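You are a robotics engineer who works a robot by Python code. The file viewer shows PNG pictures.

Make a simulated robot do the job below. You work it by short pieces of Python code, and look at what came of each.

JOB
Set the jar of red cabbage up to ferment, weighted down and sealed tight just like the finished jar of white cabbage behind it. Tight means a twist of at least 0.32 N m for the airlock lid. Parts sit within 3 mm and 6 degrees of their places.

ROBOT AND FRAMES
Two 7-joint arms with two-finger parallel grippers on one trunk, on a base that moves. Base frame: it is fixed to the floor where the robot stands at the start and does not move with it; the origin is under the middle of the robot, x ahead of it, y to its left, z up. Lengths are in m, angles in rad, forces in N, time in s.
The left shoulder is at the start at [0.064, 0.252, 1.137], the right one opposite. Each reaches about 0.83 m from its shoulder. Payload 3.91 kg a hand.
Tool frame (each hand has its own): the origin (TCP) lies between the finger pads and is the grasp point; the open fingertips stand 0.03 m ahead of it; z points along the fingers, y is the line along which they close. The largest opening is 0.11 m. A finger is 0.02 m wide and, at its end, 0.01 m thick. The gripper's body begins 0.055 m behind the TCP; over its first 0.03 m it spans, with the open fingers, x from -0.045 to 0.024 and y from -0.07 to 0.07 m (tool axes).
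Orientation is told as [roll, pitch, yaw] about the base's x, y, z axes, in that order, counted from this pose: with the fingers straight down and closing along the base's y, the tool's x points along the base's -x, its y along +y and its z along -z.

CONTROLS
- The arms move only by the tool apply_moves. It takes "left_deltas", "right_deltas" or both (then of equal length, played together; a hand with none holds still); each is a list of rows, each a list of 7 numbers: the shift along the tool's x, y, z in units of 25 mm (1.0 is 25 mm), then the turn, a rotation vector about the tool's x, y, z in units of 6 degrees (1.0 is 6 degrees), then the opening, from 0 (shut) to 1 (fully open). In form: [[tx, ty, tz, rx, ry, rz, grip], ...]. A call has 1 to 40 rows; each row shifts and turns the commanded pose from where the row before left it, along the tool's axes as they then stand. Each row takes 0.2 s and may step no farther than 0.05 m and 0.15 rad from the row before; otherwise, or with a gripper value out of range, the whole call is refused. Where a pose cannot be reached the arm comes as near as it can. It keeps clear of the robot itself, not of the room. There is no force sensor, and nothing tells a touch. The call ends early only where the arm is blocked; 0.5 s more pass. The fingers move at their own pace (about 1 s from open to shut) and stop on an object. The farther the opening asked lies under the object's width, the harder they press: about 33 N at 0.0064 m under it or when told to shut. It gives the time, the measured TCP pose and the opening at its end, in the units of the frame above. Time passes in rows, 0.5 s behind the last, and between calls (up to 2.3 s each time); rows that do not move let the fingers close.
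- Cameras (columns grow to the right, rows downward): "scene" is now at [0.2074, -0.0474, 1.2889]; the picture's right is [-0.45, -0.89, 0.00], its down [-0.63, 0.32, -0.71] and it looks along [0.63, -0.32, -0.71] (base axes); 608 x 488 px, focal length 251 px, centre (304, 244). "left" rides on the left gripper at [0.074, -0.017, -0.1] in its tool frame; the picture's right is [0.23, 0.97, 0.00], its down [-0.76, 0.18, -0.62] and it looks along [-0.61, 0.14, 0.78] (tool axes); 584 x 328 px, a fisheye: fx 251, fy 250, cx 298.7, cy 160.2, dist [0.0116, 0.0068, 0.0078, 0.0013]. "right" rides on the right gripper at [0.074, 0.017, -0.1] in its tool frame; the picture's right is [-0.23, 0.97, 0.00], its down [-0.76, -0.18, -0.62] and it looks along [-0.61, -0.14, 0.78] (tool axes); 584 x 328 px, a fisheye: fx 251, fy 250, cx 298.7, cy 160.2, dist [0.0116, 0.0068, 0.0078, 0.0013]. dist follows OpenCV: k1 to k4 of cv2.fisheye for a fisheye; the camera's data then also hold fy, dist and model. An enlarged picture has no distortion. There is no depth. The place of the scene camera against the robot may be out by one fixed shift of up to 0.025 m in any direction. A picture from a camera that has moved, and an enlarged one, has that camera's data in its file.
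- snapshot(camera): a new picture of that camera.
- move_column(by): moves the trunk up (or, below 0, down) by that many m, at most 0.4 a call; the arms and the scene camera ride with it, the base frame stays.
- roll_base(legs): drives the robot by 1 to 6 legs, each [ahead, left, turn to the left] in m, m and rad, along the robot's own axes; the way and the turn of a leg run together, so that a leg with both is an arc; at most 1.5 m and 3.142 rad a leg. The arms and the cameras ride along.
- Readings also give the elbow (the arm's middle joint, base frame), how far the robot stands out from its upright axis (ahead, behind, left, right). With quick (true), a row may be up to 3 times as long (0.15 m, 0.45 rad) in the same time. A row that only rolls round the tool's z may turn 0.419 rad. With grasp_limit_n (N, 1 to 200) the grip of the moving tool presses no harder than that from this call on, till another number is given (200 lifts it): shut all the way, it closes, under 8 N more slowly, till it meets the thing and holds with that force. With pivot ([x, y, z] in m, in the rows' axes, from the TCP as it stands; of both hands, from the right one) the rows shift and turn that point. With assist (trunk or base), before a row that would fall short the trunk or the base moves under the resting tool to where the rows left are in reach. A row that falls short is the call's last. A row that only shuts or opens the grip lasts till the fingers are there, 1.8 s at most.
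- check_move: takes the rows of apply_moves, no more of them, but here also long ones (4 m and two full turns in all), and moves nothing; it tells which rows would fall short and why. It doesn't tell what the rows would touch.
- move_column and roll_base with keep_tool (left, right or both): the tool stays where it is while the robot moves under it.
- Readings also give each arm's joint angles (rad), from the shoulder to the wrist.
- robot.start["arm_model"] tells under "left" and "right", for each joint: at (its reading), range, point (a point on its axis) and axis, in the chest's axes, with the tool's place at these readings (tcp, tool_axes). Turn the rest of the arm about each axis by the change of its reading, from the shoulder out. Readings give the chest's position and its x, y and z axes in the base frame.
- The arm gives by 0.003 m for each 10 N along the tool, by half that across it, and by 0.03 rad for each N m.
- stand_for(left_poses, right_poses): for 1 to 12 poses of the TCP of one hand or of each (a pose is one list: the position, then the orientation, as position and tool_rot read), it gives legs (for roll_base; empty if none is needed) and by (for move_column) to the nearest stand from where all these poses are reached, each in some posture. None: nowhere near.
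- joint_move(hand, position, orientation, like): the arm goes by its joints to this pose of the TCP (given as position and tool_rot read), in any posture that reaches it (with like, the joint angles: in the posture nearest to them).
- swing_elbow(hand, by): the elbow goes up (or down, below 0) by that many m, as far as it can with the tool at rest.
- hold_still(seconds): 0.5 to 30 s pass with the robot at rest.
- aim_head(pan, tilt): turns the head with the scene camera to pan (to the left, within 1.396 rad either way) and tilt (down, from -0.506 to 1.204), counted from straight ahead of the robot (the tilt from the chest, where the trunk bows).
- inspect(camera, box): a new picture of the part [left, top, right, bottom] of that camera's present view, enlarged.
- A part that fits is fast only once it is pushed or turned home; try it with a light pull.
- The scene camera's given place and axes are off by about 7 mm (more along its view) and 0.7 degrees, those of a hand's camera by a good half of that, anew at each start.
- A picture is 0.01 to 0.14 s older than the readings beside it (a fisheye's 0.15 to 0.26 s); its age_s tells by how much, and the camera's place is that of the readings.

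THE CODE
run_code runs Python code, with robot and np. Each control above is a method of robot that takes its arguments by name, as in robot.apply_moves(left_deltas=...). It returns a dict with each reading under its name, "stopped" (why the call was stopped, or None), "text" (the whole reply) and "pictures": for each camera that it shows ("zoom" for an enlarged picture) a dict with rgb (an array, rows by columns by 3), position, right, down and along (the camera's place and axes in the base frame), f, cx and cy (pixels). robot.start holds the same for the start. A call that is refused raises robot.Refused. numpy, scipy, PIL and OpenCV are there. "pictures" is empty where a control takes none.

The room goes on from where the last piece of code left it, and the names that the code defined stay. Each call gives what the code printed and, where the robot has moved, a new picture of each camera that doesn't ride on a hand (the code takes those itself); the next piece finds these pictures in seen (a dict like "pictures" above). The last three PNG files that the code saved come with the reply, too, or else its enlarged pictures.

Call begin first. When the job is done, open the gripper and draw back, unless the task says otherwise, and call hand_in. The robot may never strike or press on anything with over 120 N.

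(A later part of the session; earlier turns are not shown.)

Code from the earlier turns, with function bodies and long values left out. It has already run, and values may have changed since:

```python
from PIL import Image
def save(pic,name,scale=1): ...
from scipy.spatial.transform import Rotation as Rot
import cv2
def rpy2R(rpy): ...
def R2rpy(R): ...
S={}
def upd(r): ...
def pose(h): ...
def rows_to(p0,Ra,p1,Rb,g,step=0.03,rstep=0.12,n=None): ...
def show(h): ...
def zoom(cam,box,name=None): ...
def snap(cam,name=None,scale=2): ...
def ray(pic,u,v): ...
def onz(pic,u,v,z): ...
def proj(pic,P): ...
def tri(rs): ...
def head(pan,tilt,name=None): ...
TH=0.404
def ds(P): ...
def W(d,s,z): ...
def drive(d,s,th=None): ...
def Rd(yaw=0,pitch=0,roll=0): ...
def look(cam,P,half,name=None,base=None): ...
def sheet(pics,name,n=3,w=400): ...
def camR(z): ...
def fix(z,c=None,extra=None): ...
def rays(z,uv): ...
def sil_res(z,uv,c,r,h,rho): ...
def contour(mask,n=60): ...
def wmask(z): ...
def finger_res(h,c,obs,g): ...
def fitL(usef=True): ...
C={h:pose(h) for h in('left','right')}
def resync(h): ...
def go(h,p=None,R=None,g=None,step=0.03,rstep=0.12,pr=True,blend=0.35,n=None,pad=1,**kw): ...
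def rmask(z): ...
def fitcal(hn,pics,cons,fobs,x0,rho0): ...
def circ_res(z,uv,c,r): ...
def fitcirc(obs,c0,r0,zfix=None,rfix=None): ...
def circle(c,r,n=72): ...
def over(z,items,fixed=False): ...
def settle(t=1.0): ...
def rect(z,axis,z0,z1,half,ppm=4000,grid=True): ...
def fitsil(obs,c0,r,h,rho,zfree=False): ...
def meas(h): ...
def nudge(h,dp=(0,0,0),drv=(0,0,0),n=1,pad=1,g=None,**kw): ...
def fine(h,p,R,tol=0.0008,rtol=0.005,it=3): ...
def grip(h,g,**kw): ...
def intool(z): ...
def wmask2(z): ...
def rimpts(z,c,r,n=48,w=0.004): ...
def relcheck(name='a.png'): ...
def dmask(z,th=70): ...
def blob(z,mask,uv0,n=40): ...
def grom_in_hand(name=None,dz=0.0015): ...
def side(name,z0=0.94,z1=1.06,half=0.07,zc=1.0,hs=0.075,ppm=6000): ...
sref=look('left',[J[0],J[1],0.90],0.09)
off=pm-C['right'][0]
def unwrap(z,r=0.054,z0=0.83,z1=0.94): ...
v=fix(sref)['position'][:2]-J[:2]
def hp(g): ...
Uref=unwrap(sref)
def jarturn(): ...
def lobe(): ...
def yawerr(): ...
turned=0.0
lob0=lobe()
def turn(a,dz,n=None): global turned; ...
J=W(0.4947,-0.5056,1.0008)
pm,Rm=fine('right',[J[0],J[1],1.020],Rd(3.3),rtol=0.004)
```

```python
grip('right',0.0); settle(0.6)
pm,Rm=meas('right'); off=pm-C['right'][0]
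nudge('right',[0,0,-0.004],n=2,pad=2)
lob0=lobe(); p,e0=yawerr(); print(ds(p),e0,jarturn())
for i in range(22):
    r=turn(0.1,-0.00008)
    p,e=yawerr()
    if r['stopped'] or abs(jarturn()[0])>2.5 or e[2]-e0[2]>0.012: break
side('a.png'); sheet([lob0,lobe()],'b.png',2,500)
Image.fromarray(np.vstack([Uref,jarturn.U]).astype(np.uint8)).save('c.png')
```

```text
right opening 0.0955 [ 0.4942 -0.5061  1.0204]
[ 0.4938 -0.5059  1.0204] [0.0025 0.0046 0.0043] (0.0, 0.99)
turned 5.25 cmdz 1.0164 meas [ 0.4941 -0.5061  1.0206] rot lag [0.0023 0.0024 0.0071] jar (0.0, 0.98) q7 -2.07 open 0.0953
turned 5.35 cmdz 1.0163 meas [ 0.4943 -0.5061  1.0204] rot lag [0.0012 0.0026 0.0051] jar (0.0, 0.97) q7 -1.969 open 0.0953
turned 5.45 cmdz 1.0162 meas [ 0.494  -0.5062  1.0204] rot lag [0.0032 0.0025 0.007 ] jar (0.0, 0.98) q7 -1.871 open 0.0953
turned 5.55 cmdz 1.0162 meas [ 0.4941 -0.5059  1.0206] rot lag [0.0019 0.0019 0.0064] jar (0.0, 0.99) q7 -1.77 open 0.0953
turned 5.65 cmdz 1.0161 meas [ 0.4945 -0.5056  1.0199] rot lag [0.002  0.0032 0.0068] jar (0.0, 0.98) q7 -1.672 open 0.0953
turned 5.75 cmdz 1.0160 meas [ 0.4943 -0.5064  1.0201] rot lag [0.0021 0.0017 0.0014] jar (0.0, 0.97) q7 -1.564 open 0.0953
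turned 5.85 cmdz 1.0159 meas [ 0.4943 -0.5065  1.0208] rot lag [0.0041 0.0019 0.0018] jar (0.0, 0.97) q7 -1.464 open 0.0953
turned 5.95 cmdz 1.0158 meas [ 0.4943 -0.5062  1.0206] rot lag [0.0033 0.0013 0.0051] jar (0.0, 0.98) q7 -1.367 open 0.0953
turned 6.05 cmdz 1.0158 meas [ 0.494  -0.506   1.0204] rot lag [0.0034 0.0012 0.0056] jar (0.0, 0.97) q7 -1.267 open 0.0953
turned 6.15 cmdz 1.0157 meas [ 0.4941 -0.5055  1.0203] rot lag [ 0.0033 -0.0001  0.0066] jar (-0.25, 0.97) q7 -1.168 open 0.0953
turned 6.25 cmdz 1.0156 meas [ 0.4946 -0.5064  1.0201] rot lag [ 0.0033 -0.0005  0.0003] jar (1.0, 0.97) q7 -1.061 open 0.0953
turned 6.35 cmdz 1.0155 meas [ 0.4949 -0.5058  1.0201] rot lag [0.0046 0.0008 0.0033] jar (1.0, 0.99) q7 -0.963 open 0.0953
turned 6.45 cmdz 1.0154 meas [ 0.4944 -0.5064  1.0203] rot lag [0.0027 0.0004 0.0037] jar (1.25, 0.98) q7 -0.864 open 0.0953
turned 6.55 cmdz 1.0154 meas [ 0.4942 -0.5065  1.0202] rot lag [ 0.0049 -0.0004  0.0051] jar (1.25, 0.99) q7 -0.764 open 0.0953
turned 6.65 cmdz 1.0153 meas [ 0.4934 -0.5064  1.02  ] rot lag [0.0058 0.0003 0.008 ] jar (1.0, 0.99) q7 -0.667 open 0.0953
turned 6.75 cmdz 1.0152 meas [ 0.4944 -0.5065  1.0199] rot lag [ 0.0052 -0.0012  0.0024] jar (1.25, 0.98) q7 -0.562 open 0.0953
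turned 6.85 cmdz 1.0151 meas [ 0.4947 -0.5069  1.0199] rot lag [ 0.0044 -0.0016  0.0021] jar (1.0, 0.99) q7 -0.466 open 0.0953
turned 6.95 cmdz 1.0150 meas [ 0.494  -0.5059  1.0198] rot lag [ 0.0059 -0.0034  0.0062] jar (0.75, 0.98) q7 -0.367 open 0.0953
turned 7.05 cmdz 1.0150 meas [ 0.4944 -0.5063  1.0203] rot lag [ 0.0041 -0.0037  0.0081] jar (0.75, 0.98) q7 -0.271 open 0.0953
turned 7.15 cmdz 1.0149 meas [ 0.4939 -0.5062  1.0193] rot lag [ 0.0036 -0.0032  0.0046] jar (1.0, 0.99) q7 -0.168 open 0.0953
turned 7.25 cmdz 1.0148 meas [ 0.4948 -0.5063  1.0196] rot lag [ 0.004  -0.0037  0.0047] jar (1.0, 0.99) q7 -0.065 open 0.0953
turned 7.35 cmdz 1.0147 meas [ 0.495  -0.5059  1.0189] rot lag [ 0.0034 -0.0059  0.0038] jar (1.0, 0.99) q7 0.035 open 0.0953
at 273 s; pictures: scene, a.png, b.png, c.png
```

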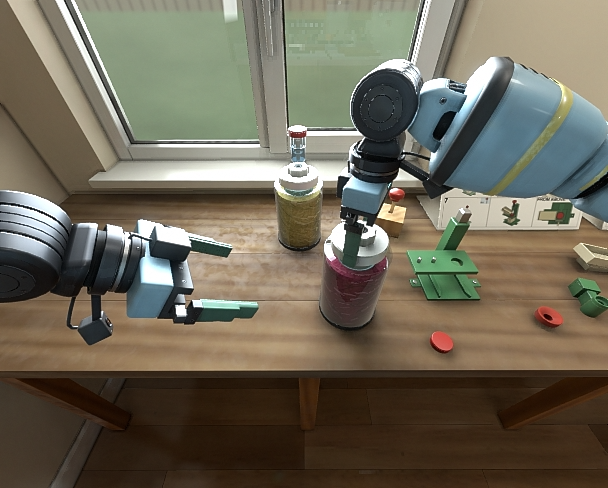

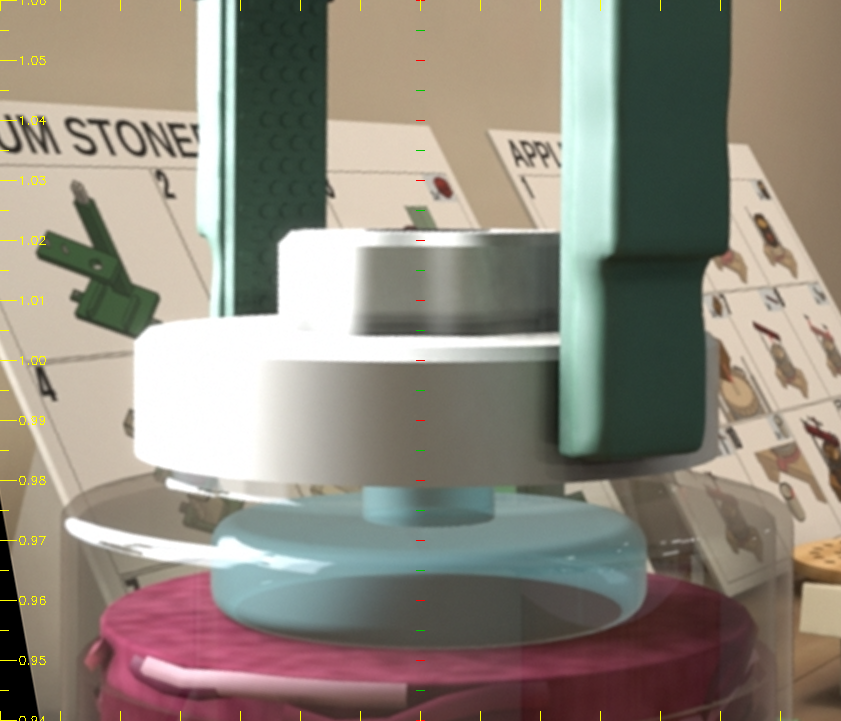

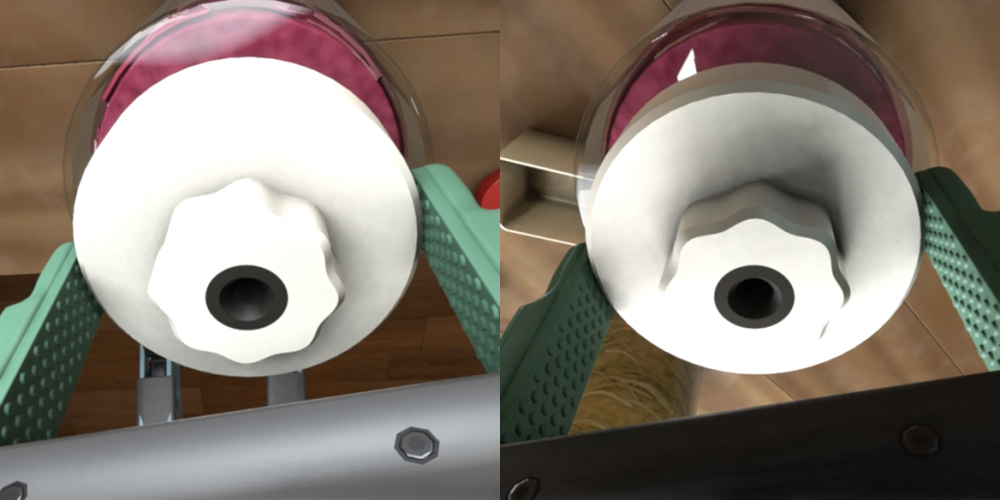

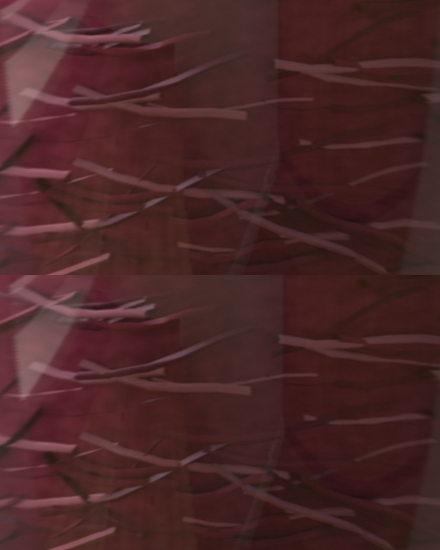

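```python
j0=jarturn()[0]
for i in range(24):
    r=turn(0.1,-0.00005)
    p,e=yawerr()
    if r['stopped'] or abs(jarturn()[0]-0.3)>2.2 or e[2]>0.014: break
side('a.png'); sheet([lob0,lobe()],'b.png',2,500)
Image.fromarray(np.vstack([Uref,jarturn.U]).astype(np.uint8)).save('c.png')
```

```text
turned 7.45 cmdz 1.0147 meas [ 0.4947 -0.5062  1.0196] rot lag [ 0.0029 -0.0061  0.0055] jar (0.25, 0.99) q7 0.134 open 0.0953
turned 7.55 cmdz 1.0146 meas [ 0.4943 -0.5059  1.0193] rot lag [ 0.0017 -0.0053  0.0048] jar (0.5, 0.99) q7 0.236 open 0.0953
turned 7.65 cmdz 1.0146 meas [ 0.4943 -0.5059  1.0194] rot lag [ 0.0005 -0.0037  0.0061] jar (0.25, 0.99) q7 0.333 open 0.0953
turned 7.75 cmdz 1.0145 meas [ 0.494  -0.505   1.0193] rot lag [-0.0001 -0.0051  0.007 ] jar (0.5, 0.99) q7 0.435 open 0.0953
turned 7.85 cmdz 1.0145 meas [ 0.4943 -0.5058  1.0193] rot lag [-0.0006 -0.0048  0.0064] jar (0.5, 0.99) q7 0.534 open 0.0953
turned 7.95 cmdz 1.0144 meas [ 0.4944 -0.5057  1.0198] rot lag [-0.0009 -0.0037  0.0053] jar (0.5, 0.99) q7 0.634 open 0.0953
turned 8.05 cmdz 1.0144 meas [ 0.495  -0.5059  1.0194] rot lag [-0.0017 -0.0046  0.0066] jar (0.5, 0.99) q7 0.733 open 0.0953
turned 8.15 cmdz 1.0143 meas [ 0.4952 -0.5059  1.019 ] rot lag [-0.002  -0.0045  0.0071] jar (0.5, 0.99) q7 0.833 open 0.0953
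turned 8.25 cmdz 1.0143 meas [ 0.4946 -0.5058  1.019 ] rot lag [-0.0028 -0.0048  0.0075] jar (-0.25, 0.96) q7 0.932 open 0.0953
turned 8.35 cmdz 1.0142 meas [ 0.4946 -0.5053  1.0192] rot lag [-0.004  -0.0046  0.0072] jar (-0.75, 0.98) q7 1.03 open 0.0953
turned 8.45 cmdz 1.0142 meas [ 0.4949 -0.5058  1.0193] rot lag [-0.0041 -0.0037  0.0056] jar (-0.25, 0.97) q7 1.131 open 0.0953
turned 8.55 cmdz 1.0141 meas [ 0.4949 -0.5057  1.019 ] rot lag [-0.0041 -0.005   0.0069] jar (-0.5, 0.99) q7 1.23 open 0.0953
turned 8.65 cmdz 1.0141 meas [ 0.4948 -0.5052  1.0194] rot lag [-0.0058 -0.0034  0.0014] jar (-0.75, 0.98) q7 1.333 open 0.0953
turned 8.75 cmdz 1.0140 meas [ 0.4942 -0.5056  1.0181] rot lag [-0.0063 -0.0025  0.0061] jar (-0.75, 0.98) q7 1.431 open 0.0953
turned 8.85 cmdz 1.0140 meas [ 0.494  -0.5059  1.018 ] rot lag [-0.0071 -0.0019  0.0049] jar (-0.5, 0.99) q7 1.529 open 0.0953
turned 8.95 cmdz 1.0139 meas [ 0.4947 -0.5056  1.0182] rot lag [-0.007  -0.0017  0.0077] jar (0.25, 0.99) q7 1.627 open 0.0953
turned 9.05 cmdz 1.0139 meas [ 0.4946 -0.5051  1.0182] rot lag [-0.0062 -0.0003  0.0046] jar (0.0, 0.97) q7 1.726 open 0.0953
turned 9.15 cmdz 1.0138 meas [ 0.4943 -0.5052  1.0181] rot lag [-0.0076  0.0009  0.0155] jar (0.0, 0.98) q7 1.815 open 0.0953
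at 285 s; pictures: scene, a.png, b.png, c.png
```

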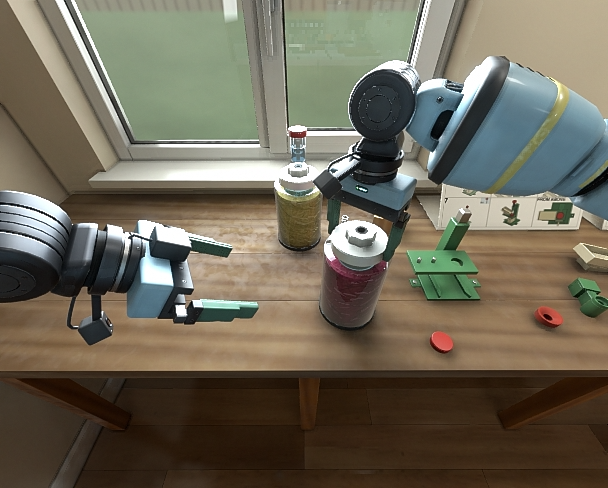

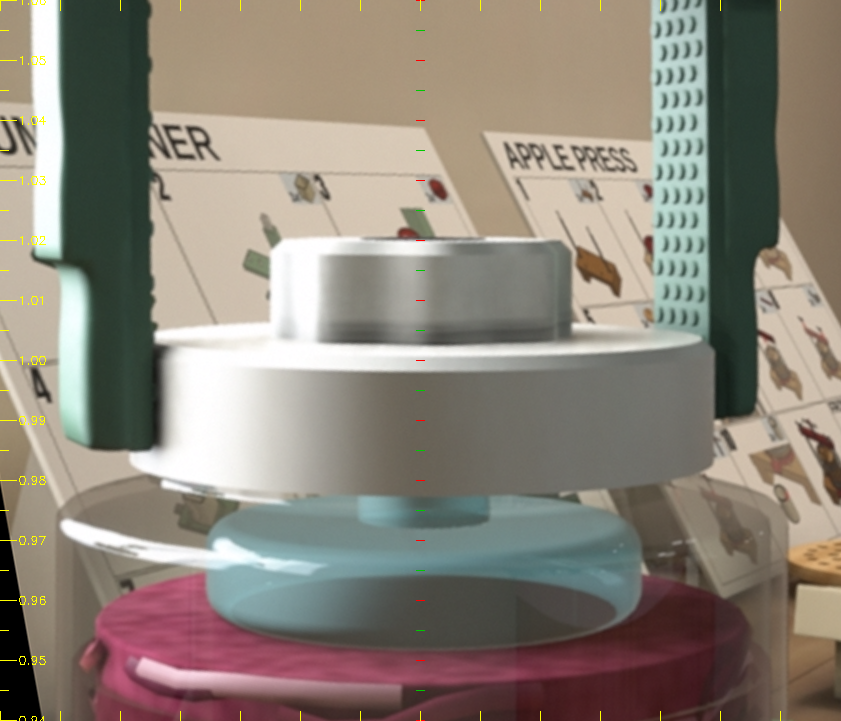

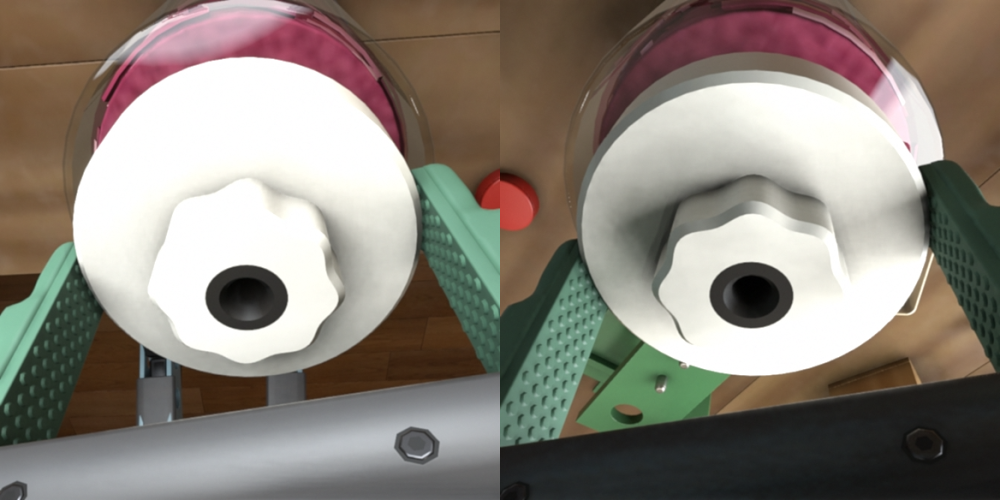

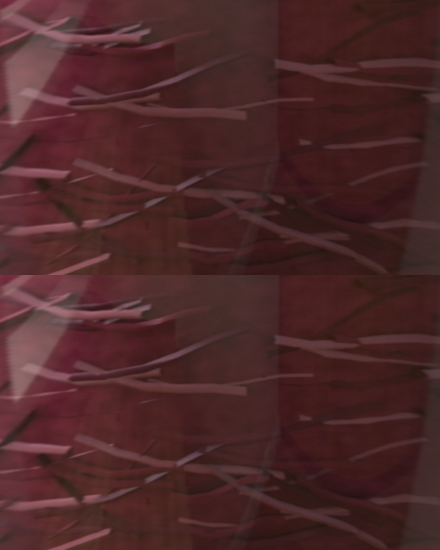

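```python
for i in range(10):
    r=turn(0.035,0)
    p,e=yawerr()
    if r['stopped'] or abs(jarturn()[0]-0.2)>2.2 or e[2]>0.030: break
settle(1.0); print(yawerr()[1],jarturn())
side('a.png'); sheet([lob0,lobe()],'b.png',2,500)
Image.fromarray(np.vstack([Uref,jarturn.U]).astype(np.uint8)).save('c.png')
```

```text
turned 9.18 cmdz 1.0138 meas [ 0.4944 -0.5058  1.0177] rot lag [-0.0082  0.0015  0.0171] jar (0.25, 0.97) q7 1.85 open 0.0953
turned 9.22 cmdz 1.0138 meas [ 0.4945 -0.5056  1.018 ] rot lag [-0.0062  0.0022  0.015 ] jar (0.0, 0.97) q7 1.885 open 0.0953
turned 9.25 cmdz 1.0138 meas [ 0.4947 -0.5053  1.0176] rot lag [-0.0074  0.0034  0.015 ] jar (0.25, 0.99) q7 1.923 open 0.0953
turned 9.29 cmdz 1.0138 meas [ 0.4946 -0.5057  1.0185] rot lag [-0.0066  0.0029  0.0216] jar (0.25, 0.97) q7 1.95 open 0.0952
turned 9.32 cmdz 1.0138 meas [ 0.495  -0.506   1.0182] rot lag [-0.0063  0.0047  0.0224] jar (0.25, 0.97) q7 1.984 open 0.0952
turned 9.36 cmdz 1.0138 meas [ 0.4945 -0.506   1.0179] rot lag [-0.008   0.0036  0.0202] jar (0.25, 0.98) q7 2.021 open 0.0952
turned 9.39 cmdz 1.0138 meas [ 0.4947 -0.5056  1.0182] rot lag [-0.0073  0.0057  0.024 ] jar (0.0, 0.98) q7 2.053 open 0.0952
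turned 9.43 cmdz 1.0138 meas [ 0.495  -0.5058  1.0179] rot lag [-0.0048  0.0069  0.0215] jar (0.25, 0.96) q7 2.089 open 0.0952
turned 9.46 cmdz 1.0138 meas [ 0.495  -0.5067  1.0183] rot lag [-0.0057  0.0073  0.0208] jar (-1.25, 0.93) q7 2.122 open 0.0952
turned 9.50 cmdz 1.0138 meas [ 0.4948 -0.5066  1.0183] rot lag [-0.005   0.0066  0.0359] jar (-1.5, 0.91) q7 2.143 open 0.0952
[-0.0051  0.0065  0.0355] (-1.75, 0.92)
at 294 s; pictures: scene, a.png, b.png, c.png
```

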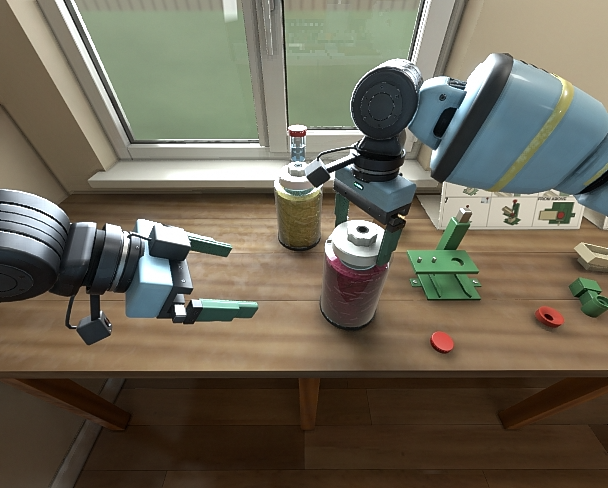

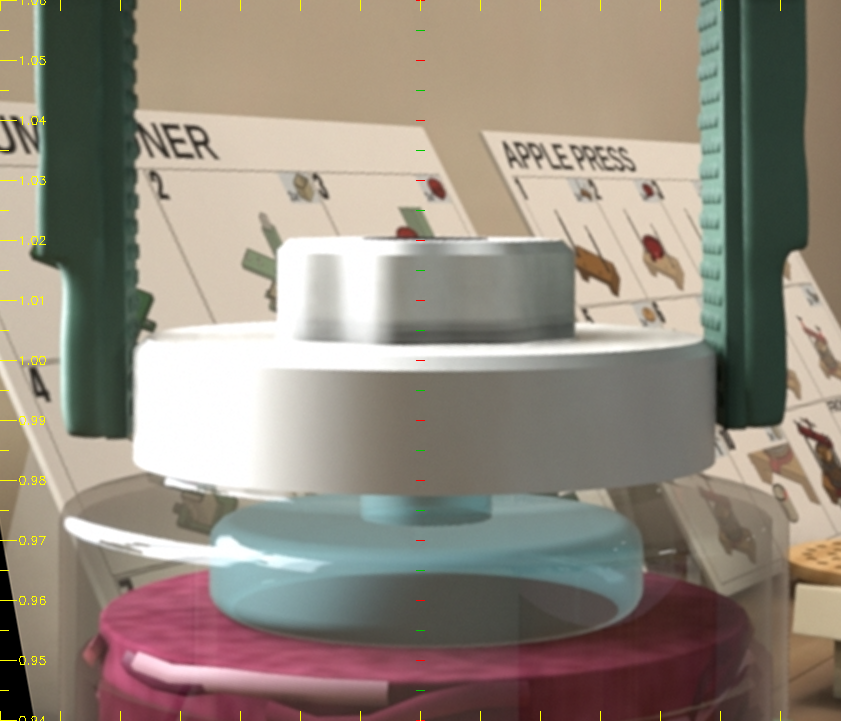

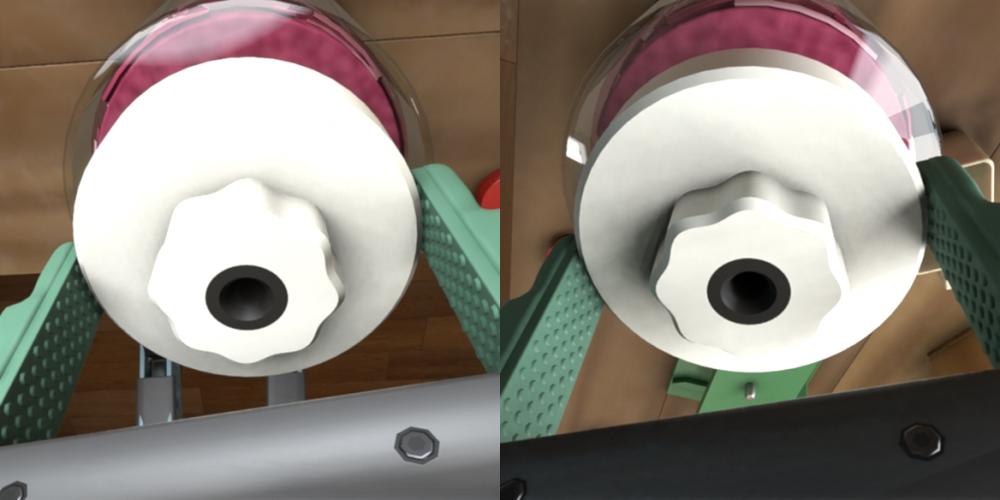

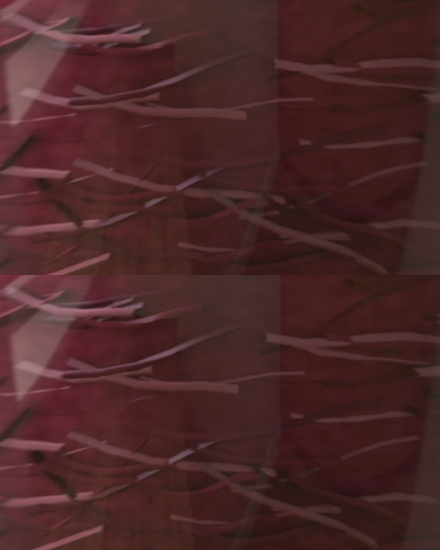

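```python
nudge('right',[0,0,0.001],n=1,pad=2)
print('before',yawerr()[1],S['right_joint angles'][6])
grip('right',1.0); settle(0.8)
p,e=yawerr(); print('after',ds(p),e,S['right_joint angles'][6],jarturn())
nudge('right',[0,0,0.05],n=4)
go('right',[J[0],J[1],1.09],Rd(0),rstep=0.14); settle()
side('a.png')
gz=[look('right',[J[0],J[1],1.02],0.05)]
go('right',[J[0],J[1],1.09],Rd(1.57),rstep=0.14); settle()
gz.append(look('right',[J[0],J[1],1.02],0.05))
go('right',[J[0],J[1],1.09]+W(-0.06,0,0),Rd(0,-0.35),rstep=0.14); settle()
gz.append(look('right',[J[0],J[1],1.02],0.05))
obs=[(z,blob(z,dmask(z,110),proj(fix(z),[J[0],J[1],1.0205])[0])) for z in gz]
Gc,Gr=fitcirc(obs,[J[0],J[1],1.0205],0.01)
for o in obs: fitcirc([o],Gc,0.01,zfix=Gc[2])
sheet(gz,'b.png',3,400)
```

```text
before [-0.0061  0.0068  0.0336] 2.145
right opening 0.1098 [ 0.4946 -0.5061  1.0151]
after [ 0.4945 -0.5066  1.0152] [ 0.006   0.0024 -0.0009] 2.185 (-1.75, 0.92)
right dsz [ 0.4937 -0.5059  1.0893] err [-1.0223 -0.2907 -0.7   ] rot [0.0024 0.0021 0.001 ] open 0.1098 q [2.203, 0.353, -1.421, 1.443, 1.717, -1.796, 1.115] t 299.3
right dsz [ 0.495  -0.5059  1.089 ] err [ 0.2776 -0.3027 -1.    ] rot [0.0012 0.0049 0.001 ] open 0.1098 q [2.189, 0.347, -1.403, 1.436, 1.703, -1.81, -0.459] t 303.1
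right dsz [ 0.4332 -0.5053  1.0904] err [-1.4501  0.312   0.4   ] rot [ 0.0046 -0.0035  0.    ] open 0.1098 q [2.26, 0.497, -1.457, 1.967, 1.499, -1.658, 1.457] t 306.8
circle dsz [ 0.4953 -0.5077  1.0188] r 0.0102 rms mm 0.44
circle dsz [ 0.4953 -0.5074  1.0188] r 0.0103 rms mm 0.05
circle dsz [ 0.4951 -0.508   1.0188] r 0.0103 rms mm 0.05
circle dsz [ 0.4957 -0.5075  1.0188] r 0.0095 rms mm 0.32
at 308 s; pictures: scene, a.png, b.png
```

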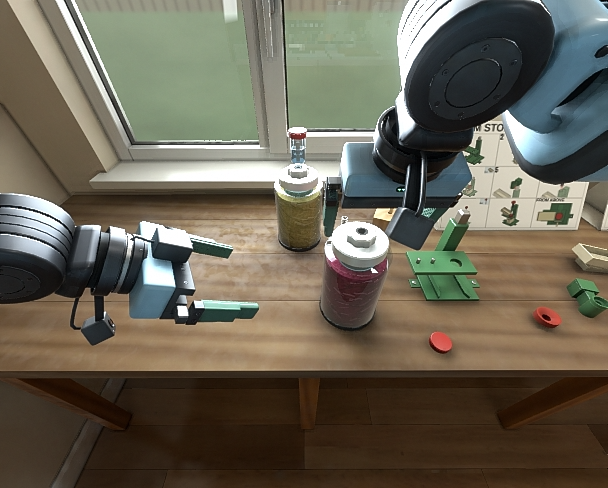

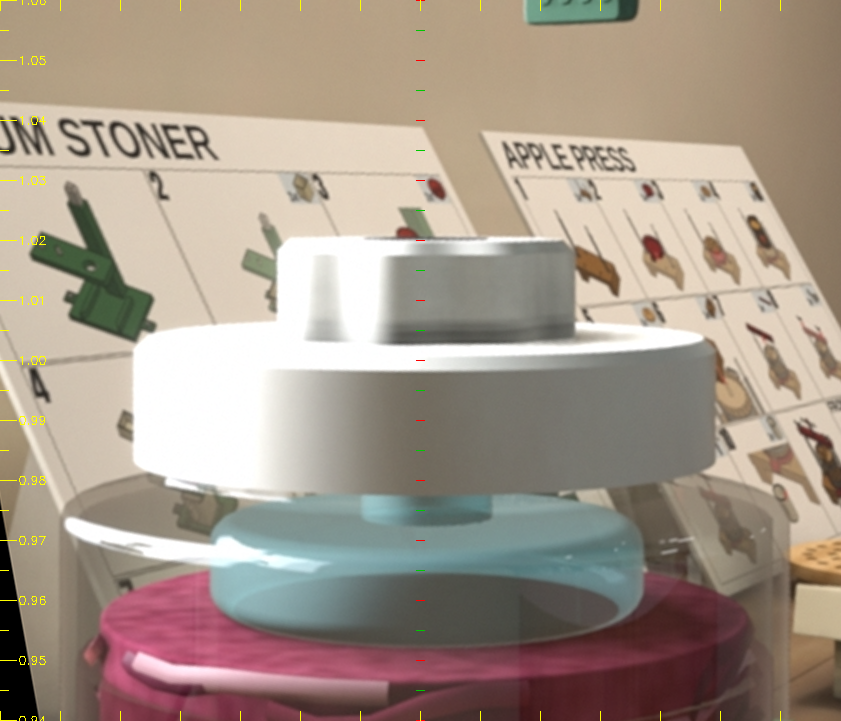

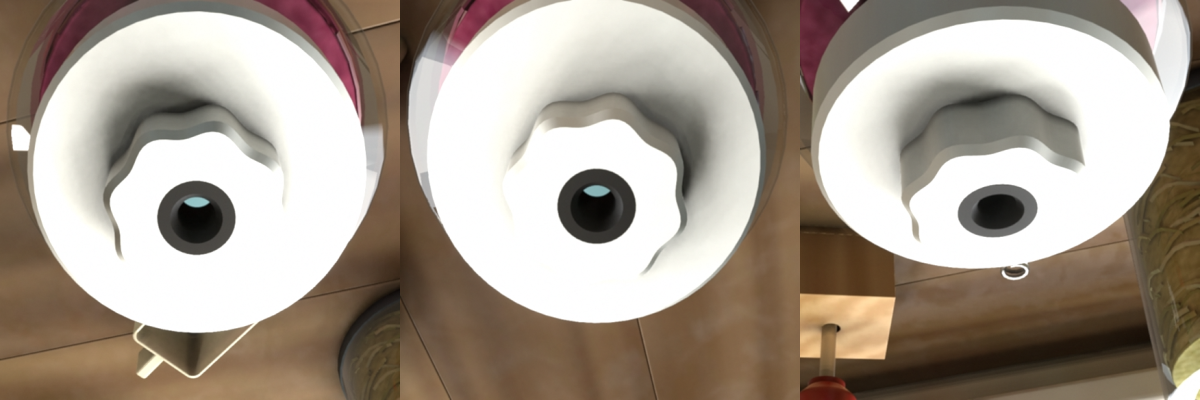

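```python
Gc=W(0.4953,-0.5076,1.0197)
go('right',W(0.40,-0.68,1.14),Rd())
go('left',W(0.33,-0.16,1.10),Rd(-0.5,-0.4))
go('left',W(0.31,-0.10,1.15),Rd())
drive(-0.05,-0.95); settle(0.6); resync('left'); resync('right')
print(ds(S['left_position']),ds(S['right_position']))
Pa=W(0.46,-1.21,0.88)
go('right',W(0.43,-1.21,1.05),Rd()); settle()
b=snap('right','a.png')
a1=look('right',Pa,0.07,'b.png',b)
```

```text
right dsz [ 0.4011 -0.6777  1.1403] err [1.076  2.2779 0.3   ] rot [-0.0025 -0.0043  0.001 ] open 0.1098 q [2.429, 0.901, -1.473, 1.888, 1.939, -1.871, 1.051] t 309.8
left dsz [ 0.3291 -0.1607  1.0997] err [-0.8814 -0.7145 -0.3   ] rot [-0.0034  0.0033  0.0034] open 0.11 q [2.124, 1.258, -1.098, 2.426, 1.759, -1.602, 0.71] t 311.9
left dsz [ 0.3105 -0.0976  1.1479] err [ 0.5219  2.3748 -2.1   ] rot [0.0001 0.0022 0.003 ] open 0.11 q [2.351, 1.197, -1.227, 2.154, 2.058, -2.018, 1.098] t 313.7
base ds [-0.048  -0.9307  0.    ] 0.393
[ 0.3044 -0.6124  1.1494] [ 0.3927 -1.1913  1.1417]
right dsz [ 0.429  -1.2102  1.0477] err [-0.9798 -0.1713 -2.3   ] rot [-0.0037 -0.0016 -0.001 ] open 0.1098 q [2.255, 0.937, -1.553, 1.873, 1.751, -1.721, 0.944] t 320.7
at 322 s; pictures: scene, a.png, b.png
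```

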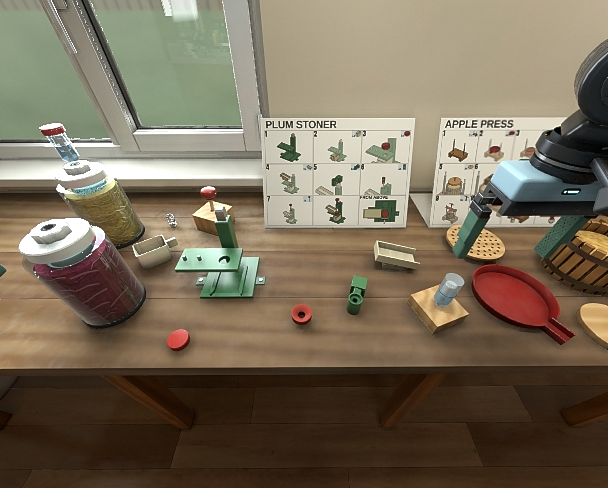

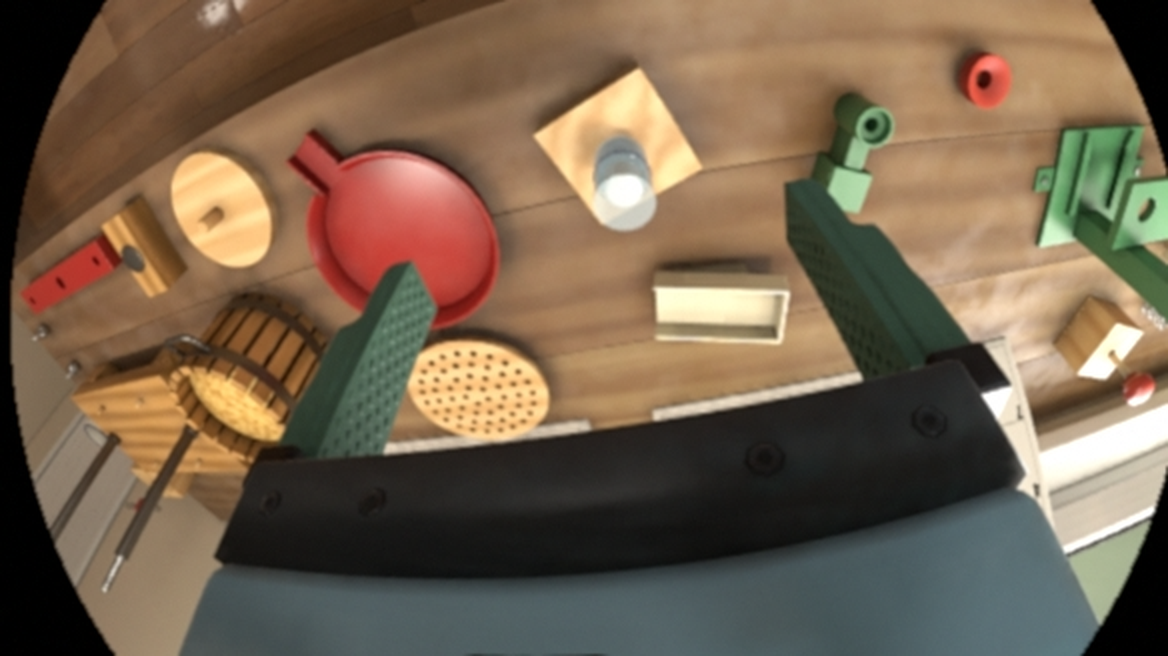

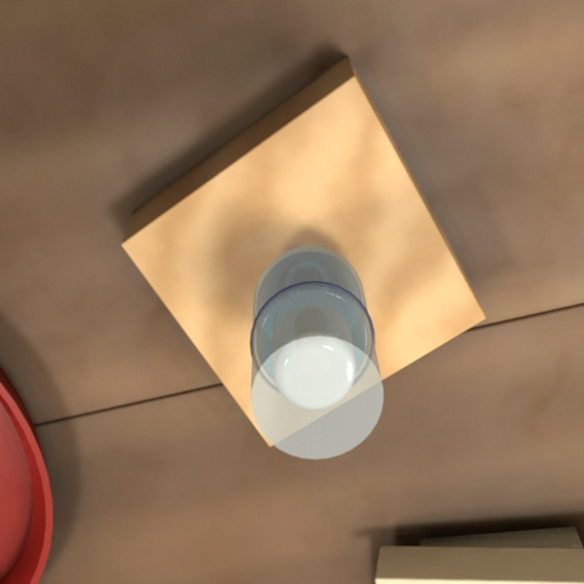

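```python
At,_=fitcirc([(a1,[(251,398),(317,336),(384,398),(318,459)])],Pa,0.016,rfix=0.016)
Ar,_=fitcirc([(a1,[(251,343),(312,282),(374,343),(268,300),(356,300)])],Pa,0.016,rfix=0.0163)
go('right',[At[0],At[1],1.02],Rd(1.57),rstep=0.14); settle()
a2=look('right',[At[0],At[1],0.89],0.045,'a.png')
go('right',[At[0],At[1],1.02]+W(-0.05,0,0),Rd(0,-0.2),rstep=0.14)
go('right',[At[0],At[1],0.92]+W(-0.085,0,0),Rd(0,-0.7)); settle()
a3=look('right',[At[0],At[1],0.875],0.06,'b.png')
Image.fromarray(rect(a3,At,0.79,0.94,0.05,6000)).save('c.png')
```

```text
circle dsz [ 0.4673 -1.2057  0.9144] r 0.0160 rms mm 0.01
circle dsz [ 0.4667 -1.2059  0.8818] r 0.0163 rms mm 0.15
right dsz [ 0.467  -1.205   1.0202] err [-0.3059  0.7466  0.2   ] rot [-0.0039  0.0016  0.004 ] open 0.1098 q [2.145, 0.859, -1.508, 1.733, 1.669, -1.705, -0.696] t 324.4
right dsz [ 0.417  -1.2063  1.0204] err [-0.3588 -0.5849  0.4   ] rot [ 0.0022 -0.0002 -0.0056] open 0.1098 q [2.178, 1.035, -1.529, 2.094, 1.545, -1.578, 1.056] t 328.2
right dsz [ 0.3805 -1.2029  0.9199] err [-1.8519  2.8359 -0.1   ] rot [ 0.005  -0.0001 -0.0031] open 0.1098 q [1.847, 1.223, -1.688, 2.51, 0.597, -1.304, 1.443] t 329.9
at 331 s; pictures: scene, a.png, b.png, c.png
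```

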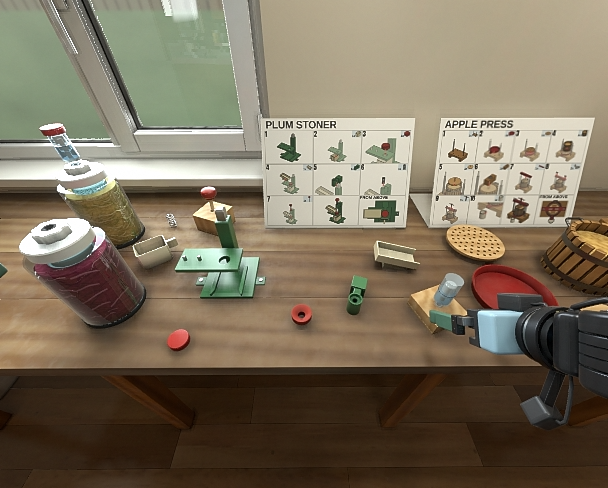

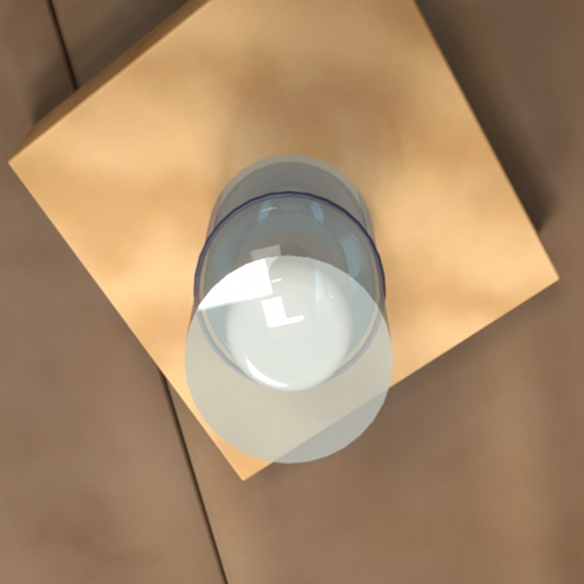

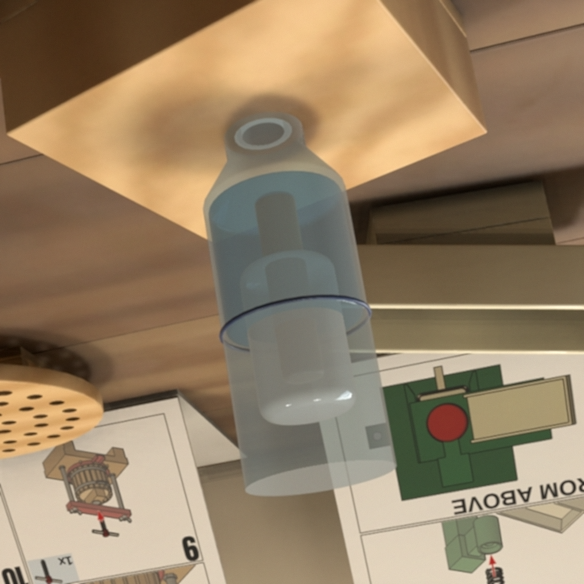

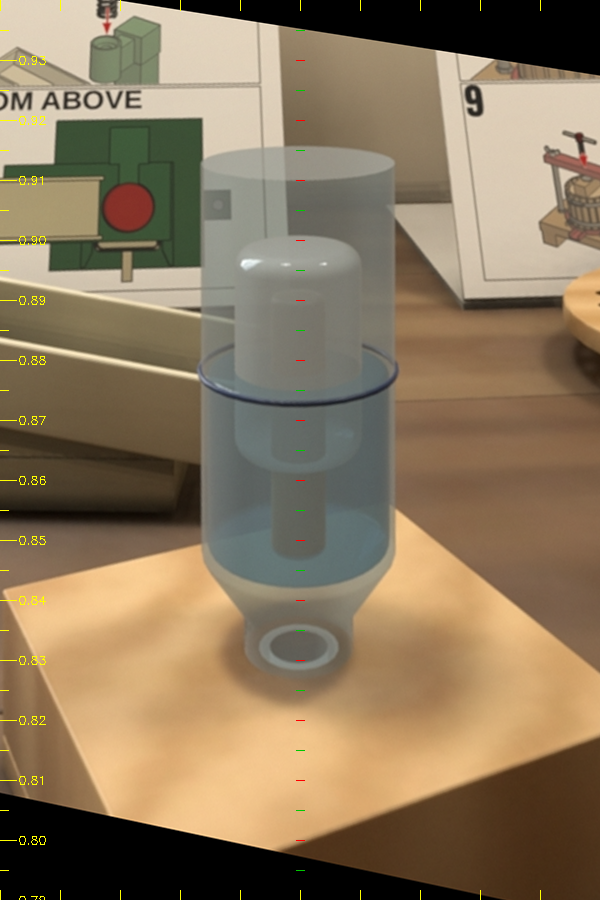

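```python
o1=(a1,[(251,398),(317,336),(384,398),(318,459)]); o2=(a2,[(185,358),(289,256),(391,358),(290,462)])
At,rt=fitcirc([o1,o2],At,0.016,zfix=0.913)
fitcirc([o1],At,0.016,zfix=0.913);fitcirc([o2],At,0.016,zfix=0.913)
Ar,rr=fitcirc([(a1,[(251,343),(312,282),(374,343),(268,300),(356,300)]),(a2,[(195,290),(290,194),(384,287)]),(a3,[(221,337),(300,298),(371,311)])],Ar,0.016)
Ab,_=fitcirc([(a3,[(234,135),(263,117),(292,130),(263,150)])],At-[0,0,0.08],0.006,zfix=0.8325)
go('right',[At[0],At[1],0.99]+W(-0.05,0,0),Rd(0,-0.4))
go('right',[At[0],At[1],0.98],Rd(),g=0.55)
go('right',[At[0],At[1],0.91],Rd(),step=0.015)
pm,Rm=fine('right',[At[0],At[1],0.90],Rd(),rtol=0.004)
a4=look('right',[At[0],At[1],0.88],0.05)
save({'rgb':over(a4,[circle(At,0.016,36),circle([At[0],At[1],0.879],0.0163,36),circle([At[0],At[1],0.8325],0.009,24)])},'a.png')
```

```text
circle dsz [ 0.4681 -1.2058  0.913 ] r 0.0160 rms mm 0.11
circle dsz [ 0.468  -1.2058  0.913 ] r 0.0161 rms mm 0.01
circle dsz [ 0.4682 -1.2058  0.913 ] r 0.0159 rms mm 0.03
circle dsz [ 0.4682 -1.2058  0.8784] r 0.0165 rms mm 0.32
circle dsz [ 0.467  -1.2055  0.8325] r 0.0068 rms mm 0.12
right dsz [ 0.4154 -1.2052  0.9929] err [-2.7224  0.5992  2.9   ] rot [-0.0041  0.0026  0.0018] open 0.1098 q [2.122, 1.105, -1.564, 2.246, 1.292, -1.447, 1.15] t 331.9
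right dsz [ 0.4711 -1.2056  0.9792] err [ 2.9913  0.1631 -0.8   ] rot [0.0012 0.0049 0.001 ] open 0.0612 q [2.093, 0.862, -1.573, 1.735, 1.623, -1.607, 0.864] t 333.3
right dsz [ 0.4697 -1.2068  0.9096] err [ 1.6267 -0.9936 -0.4   ] rot [ 0.002  0.003 -0.001] open 0.0612 q [2.014, 0.869, -1.649, 1.745, 1.543, -1.477, 0.871] t 334.7
right fine 3 [ 0.4693 -1.2062  0.8997] err mm [ 1.2405 -0.4101 -0.2513] rot [ 0.0036  0.002  -0.0006]
at 339 s; pictures: scene, a.png
```

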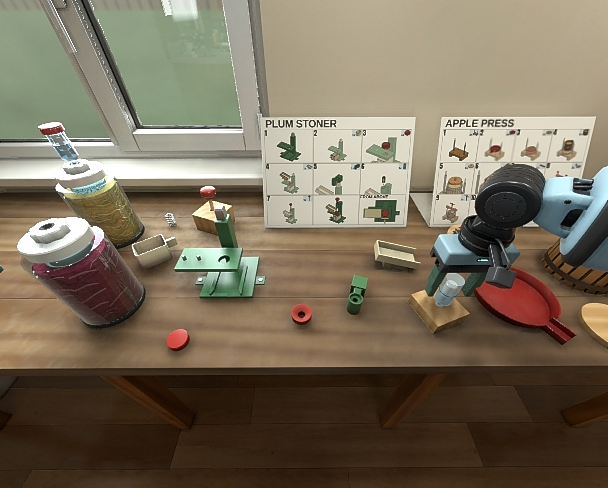

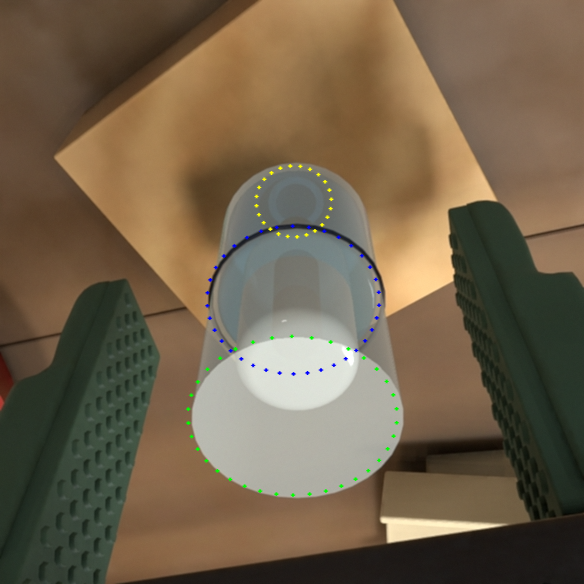

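```python
ct,_=fitcirc([(intool(a4),[(192,415),(297,337),(403,415),(297,497)])],[0,0,0.013],0.016,zfix=0.913-pm[2])
nudge('right',[ct[0],ct[1],0],n=1,pad=2)
grip('right',0.0,grasp_limit_n=30); settle(0.6)
pga,Rga=meas('right'); print(ds(pga),Rot.from_matrix(Rga@Rd().T).as_rotvec())
a5=look('right',[At[0],At[1],0.88],0.05,'a.png')
sb0=look('scene',[At[0],At[1],0.85],0.08)
nudge('right',[0,0,0.012],n=4,pad=2); print(ds(meas('right')[0]))
sb1=look('scene',[At[0],At[1],0.85],0.08)
sheet([sb0,sb1],'b.png',2,500)
```

```text
circle dsz [-0.0008  0.0011  0.0133] r 0.0162 rms mm 0.01
right opening 0.0308 [ 0.4683 -1.2067  0.9001]
[ 0.4681 -1.2062  0.9008] [0.0042 0.0017 0.0085]
[ 0.4678 -1.2065  0.9118]
at 343 s; pictures: scene, a.png, b.png
```

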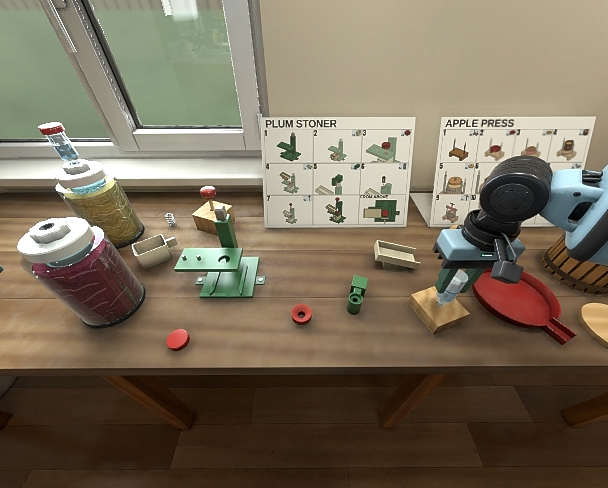

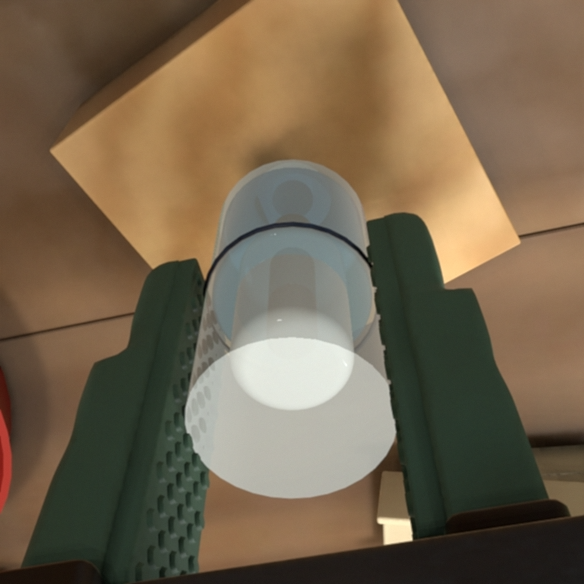

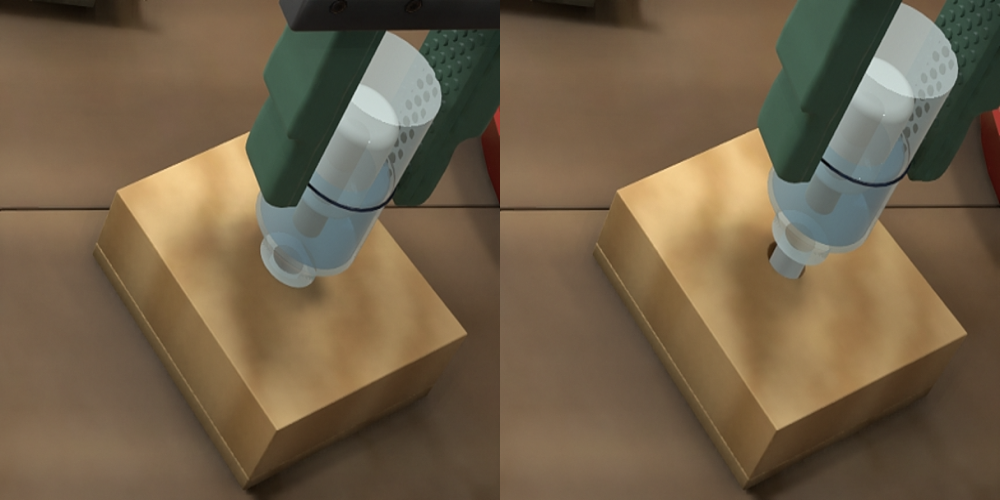

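```python
nudge('right',[0,0,0.03],n=8,pad=1)
sb2=look('scene',[At[0],At[1],0.86],0.08,'a.png')
go('right',[At[0],At[1],1.02],Rd(),step=0.02)
go('right',W(0.42,-1.19,1.16),Rd(),step=0.02)
drive(-0.04,-0.42,TH); settle(0.6); resync('left'); resync('right')
print(ds(S['left_position']),ds(S['right_position']),S['right_opening'])
```

```text
right dsz [ 0.4686 -1.207   1.0189] err [ 0.4714 -1.1522 -1.1   ] rot [-0.0013  0.0005 -0.002 ] open 0.0308 q [2.173, 0.862, -1.56, 1.733, 1.677, -1.674, 0.871] t 346.2
right dsz [ 0.42   -1.1911  1.1582] err [-0.0045 -1.0874 -1.8   ] rot [-0.0029 -0.0034 -0.001 ] open 0.0308 q [2.529, 0.833, -1.585, 1.744, 1.963, -1.855, 0.958] t 348.2
base ds [-0.0449 -0.414   0.    ] 0.4
[ 0.3105 -0.0888  1.1486] [ 0.4296 -0.6678  1.1583] 0.0308
at 354 s; pictures: scene, a.png
```

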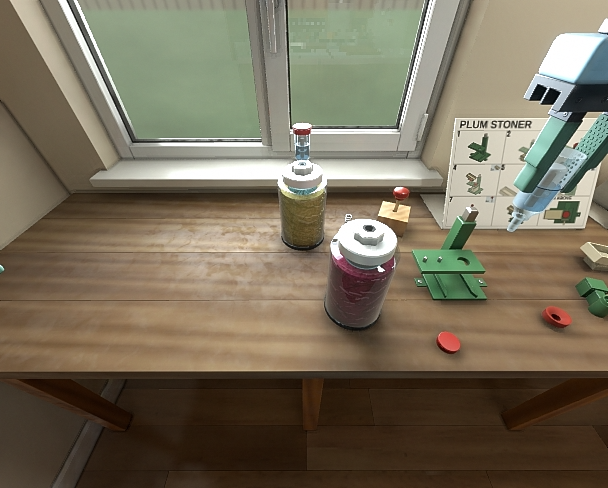

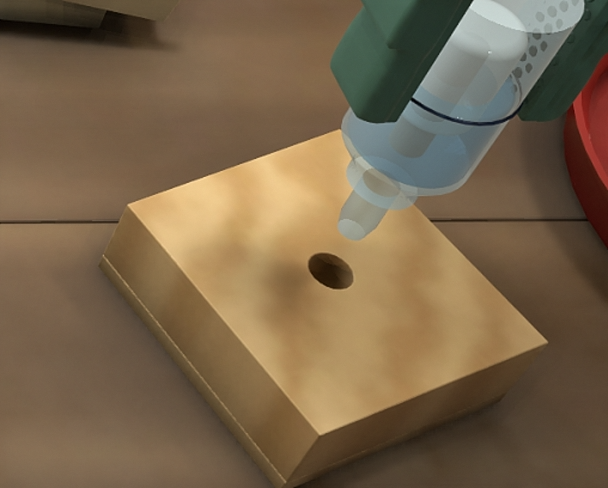

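```python
go('left',W(0.36,-0.18,1.08),Rd(-0.6,-0.5))
go('left',W(0.44,-0.31,1.06),Rd(-1.3,-0.9))
go('right',[Gc[0],Gc[1],1.15],Rd(),step=0.02)
go('right',[Gc[0],Gc[1],1.128],Rd(),step=0.01)
pm,Rm=fine('right',[Gc[0],Gc[1],1.125],Rd(),rtol=0.004)
J=Gc.copy()
z,im=side('a.png',1.0,1.12,0.04,1.055,0.06,8000)
print(ds(fix(z)['position']))
look('scene',Gc+[0,0,0.03],0.05,'b.png')
zr=look('right',Gc+[0,0,0.01],0.04,'c.png')
```

```text
left dsz [ 0.3618 -0.1817  1.0793] err [ 1.7801 -1.7469 -0.7   ] rot [-0.0011 -0.0008 -0.0045] open 0.11 q [2.08, 1.208, -1.18, 2.417, 1.607, -1.436, 0.642] t 355.9
left dsz [ 0.4369 -0.309   1.0592] err [-3.1041  0.979  -0.8   ] rot [-0.0039 -0.0063 -0.0039] open 0.11 q [1.82, 0.939, -1.192, 2.087, 1.731, -0.92, -0.213] t 357.9
right dsz [ 0.4923 -0.5071  1.1522] err [-3.0262  0.4607  2.2   ] rot [0.0032 0.0003 0.003 ] open 0.0308 q [2.45, 0.351, -1.581, 1.361, 1.93, -1.775, 1.04] t 360.2
right dsz [ 0.4953 -0.5068  1.129 ] err [0.0461 0.7785 1.    ] rot [0.0028 0.0012 0.004 ] open 0.0308 q [2.44, 0.363, -1.623, 1.393, 1.927, -1.721, 1.042] t 361.5
right fine 3 [ 0.4957 -0.5076  1.1252] err mm [ 0.3962 -0.0379  0.1906] rot [-0.0017 -0.     -0.0042]
[ 0.3807 -0.1931  1.0646]
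at 365 s; pictures: scene, a.png, b.png, c.png
```

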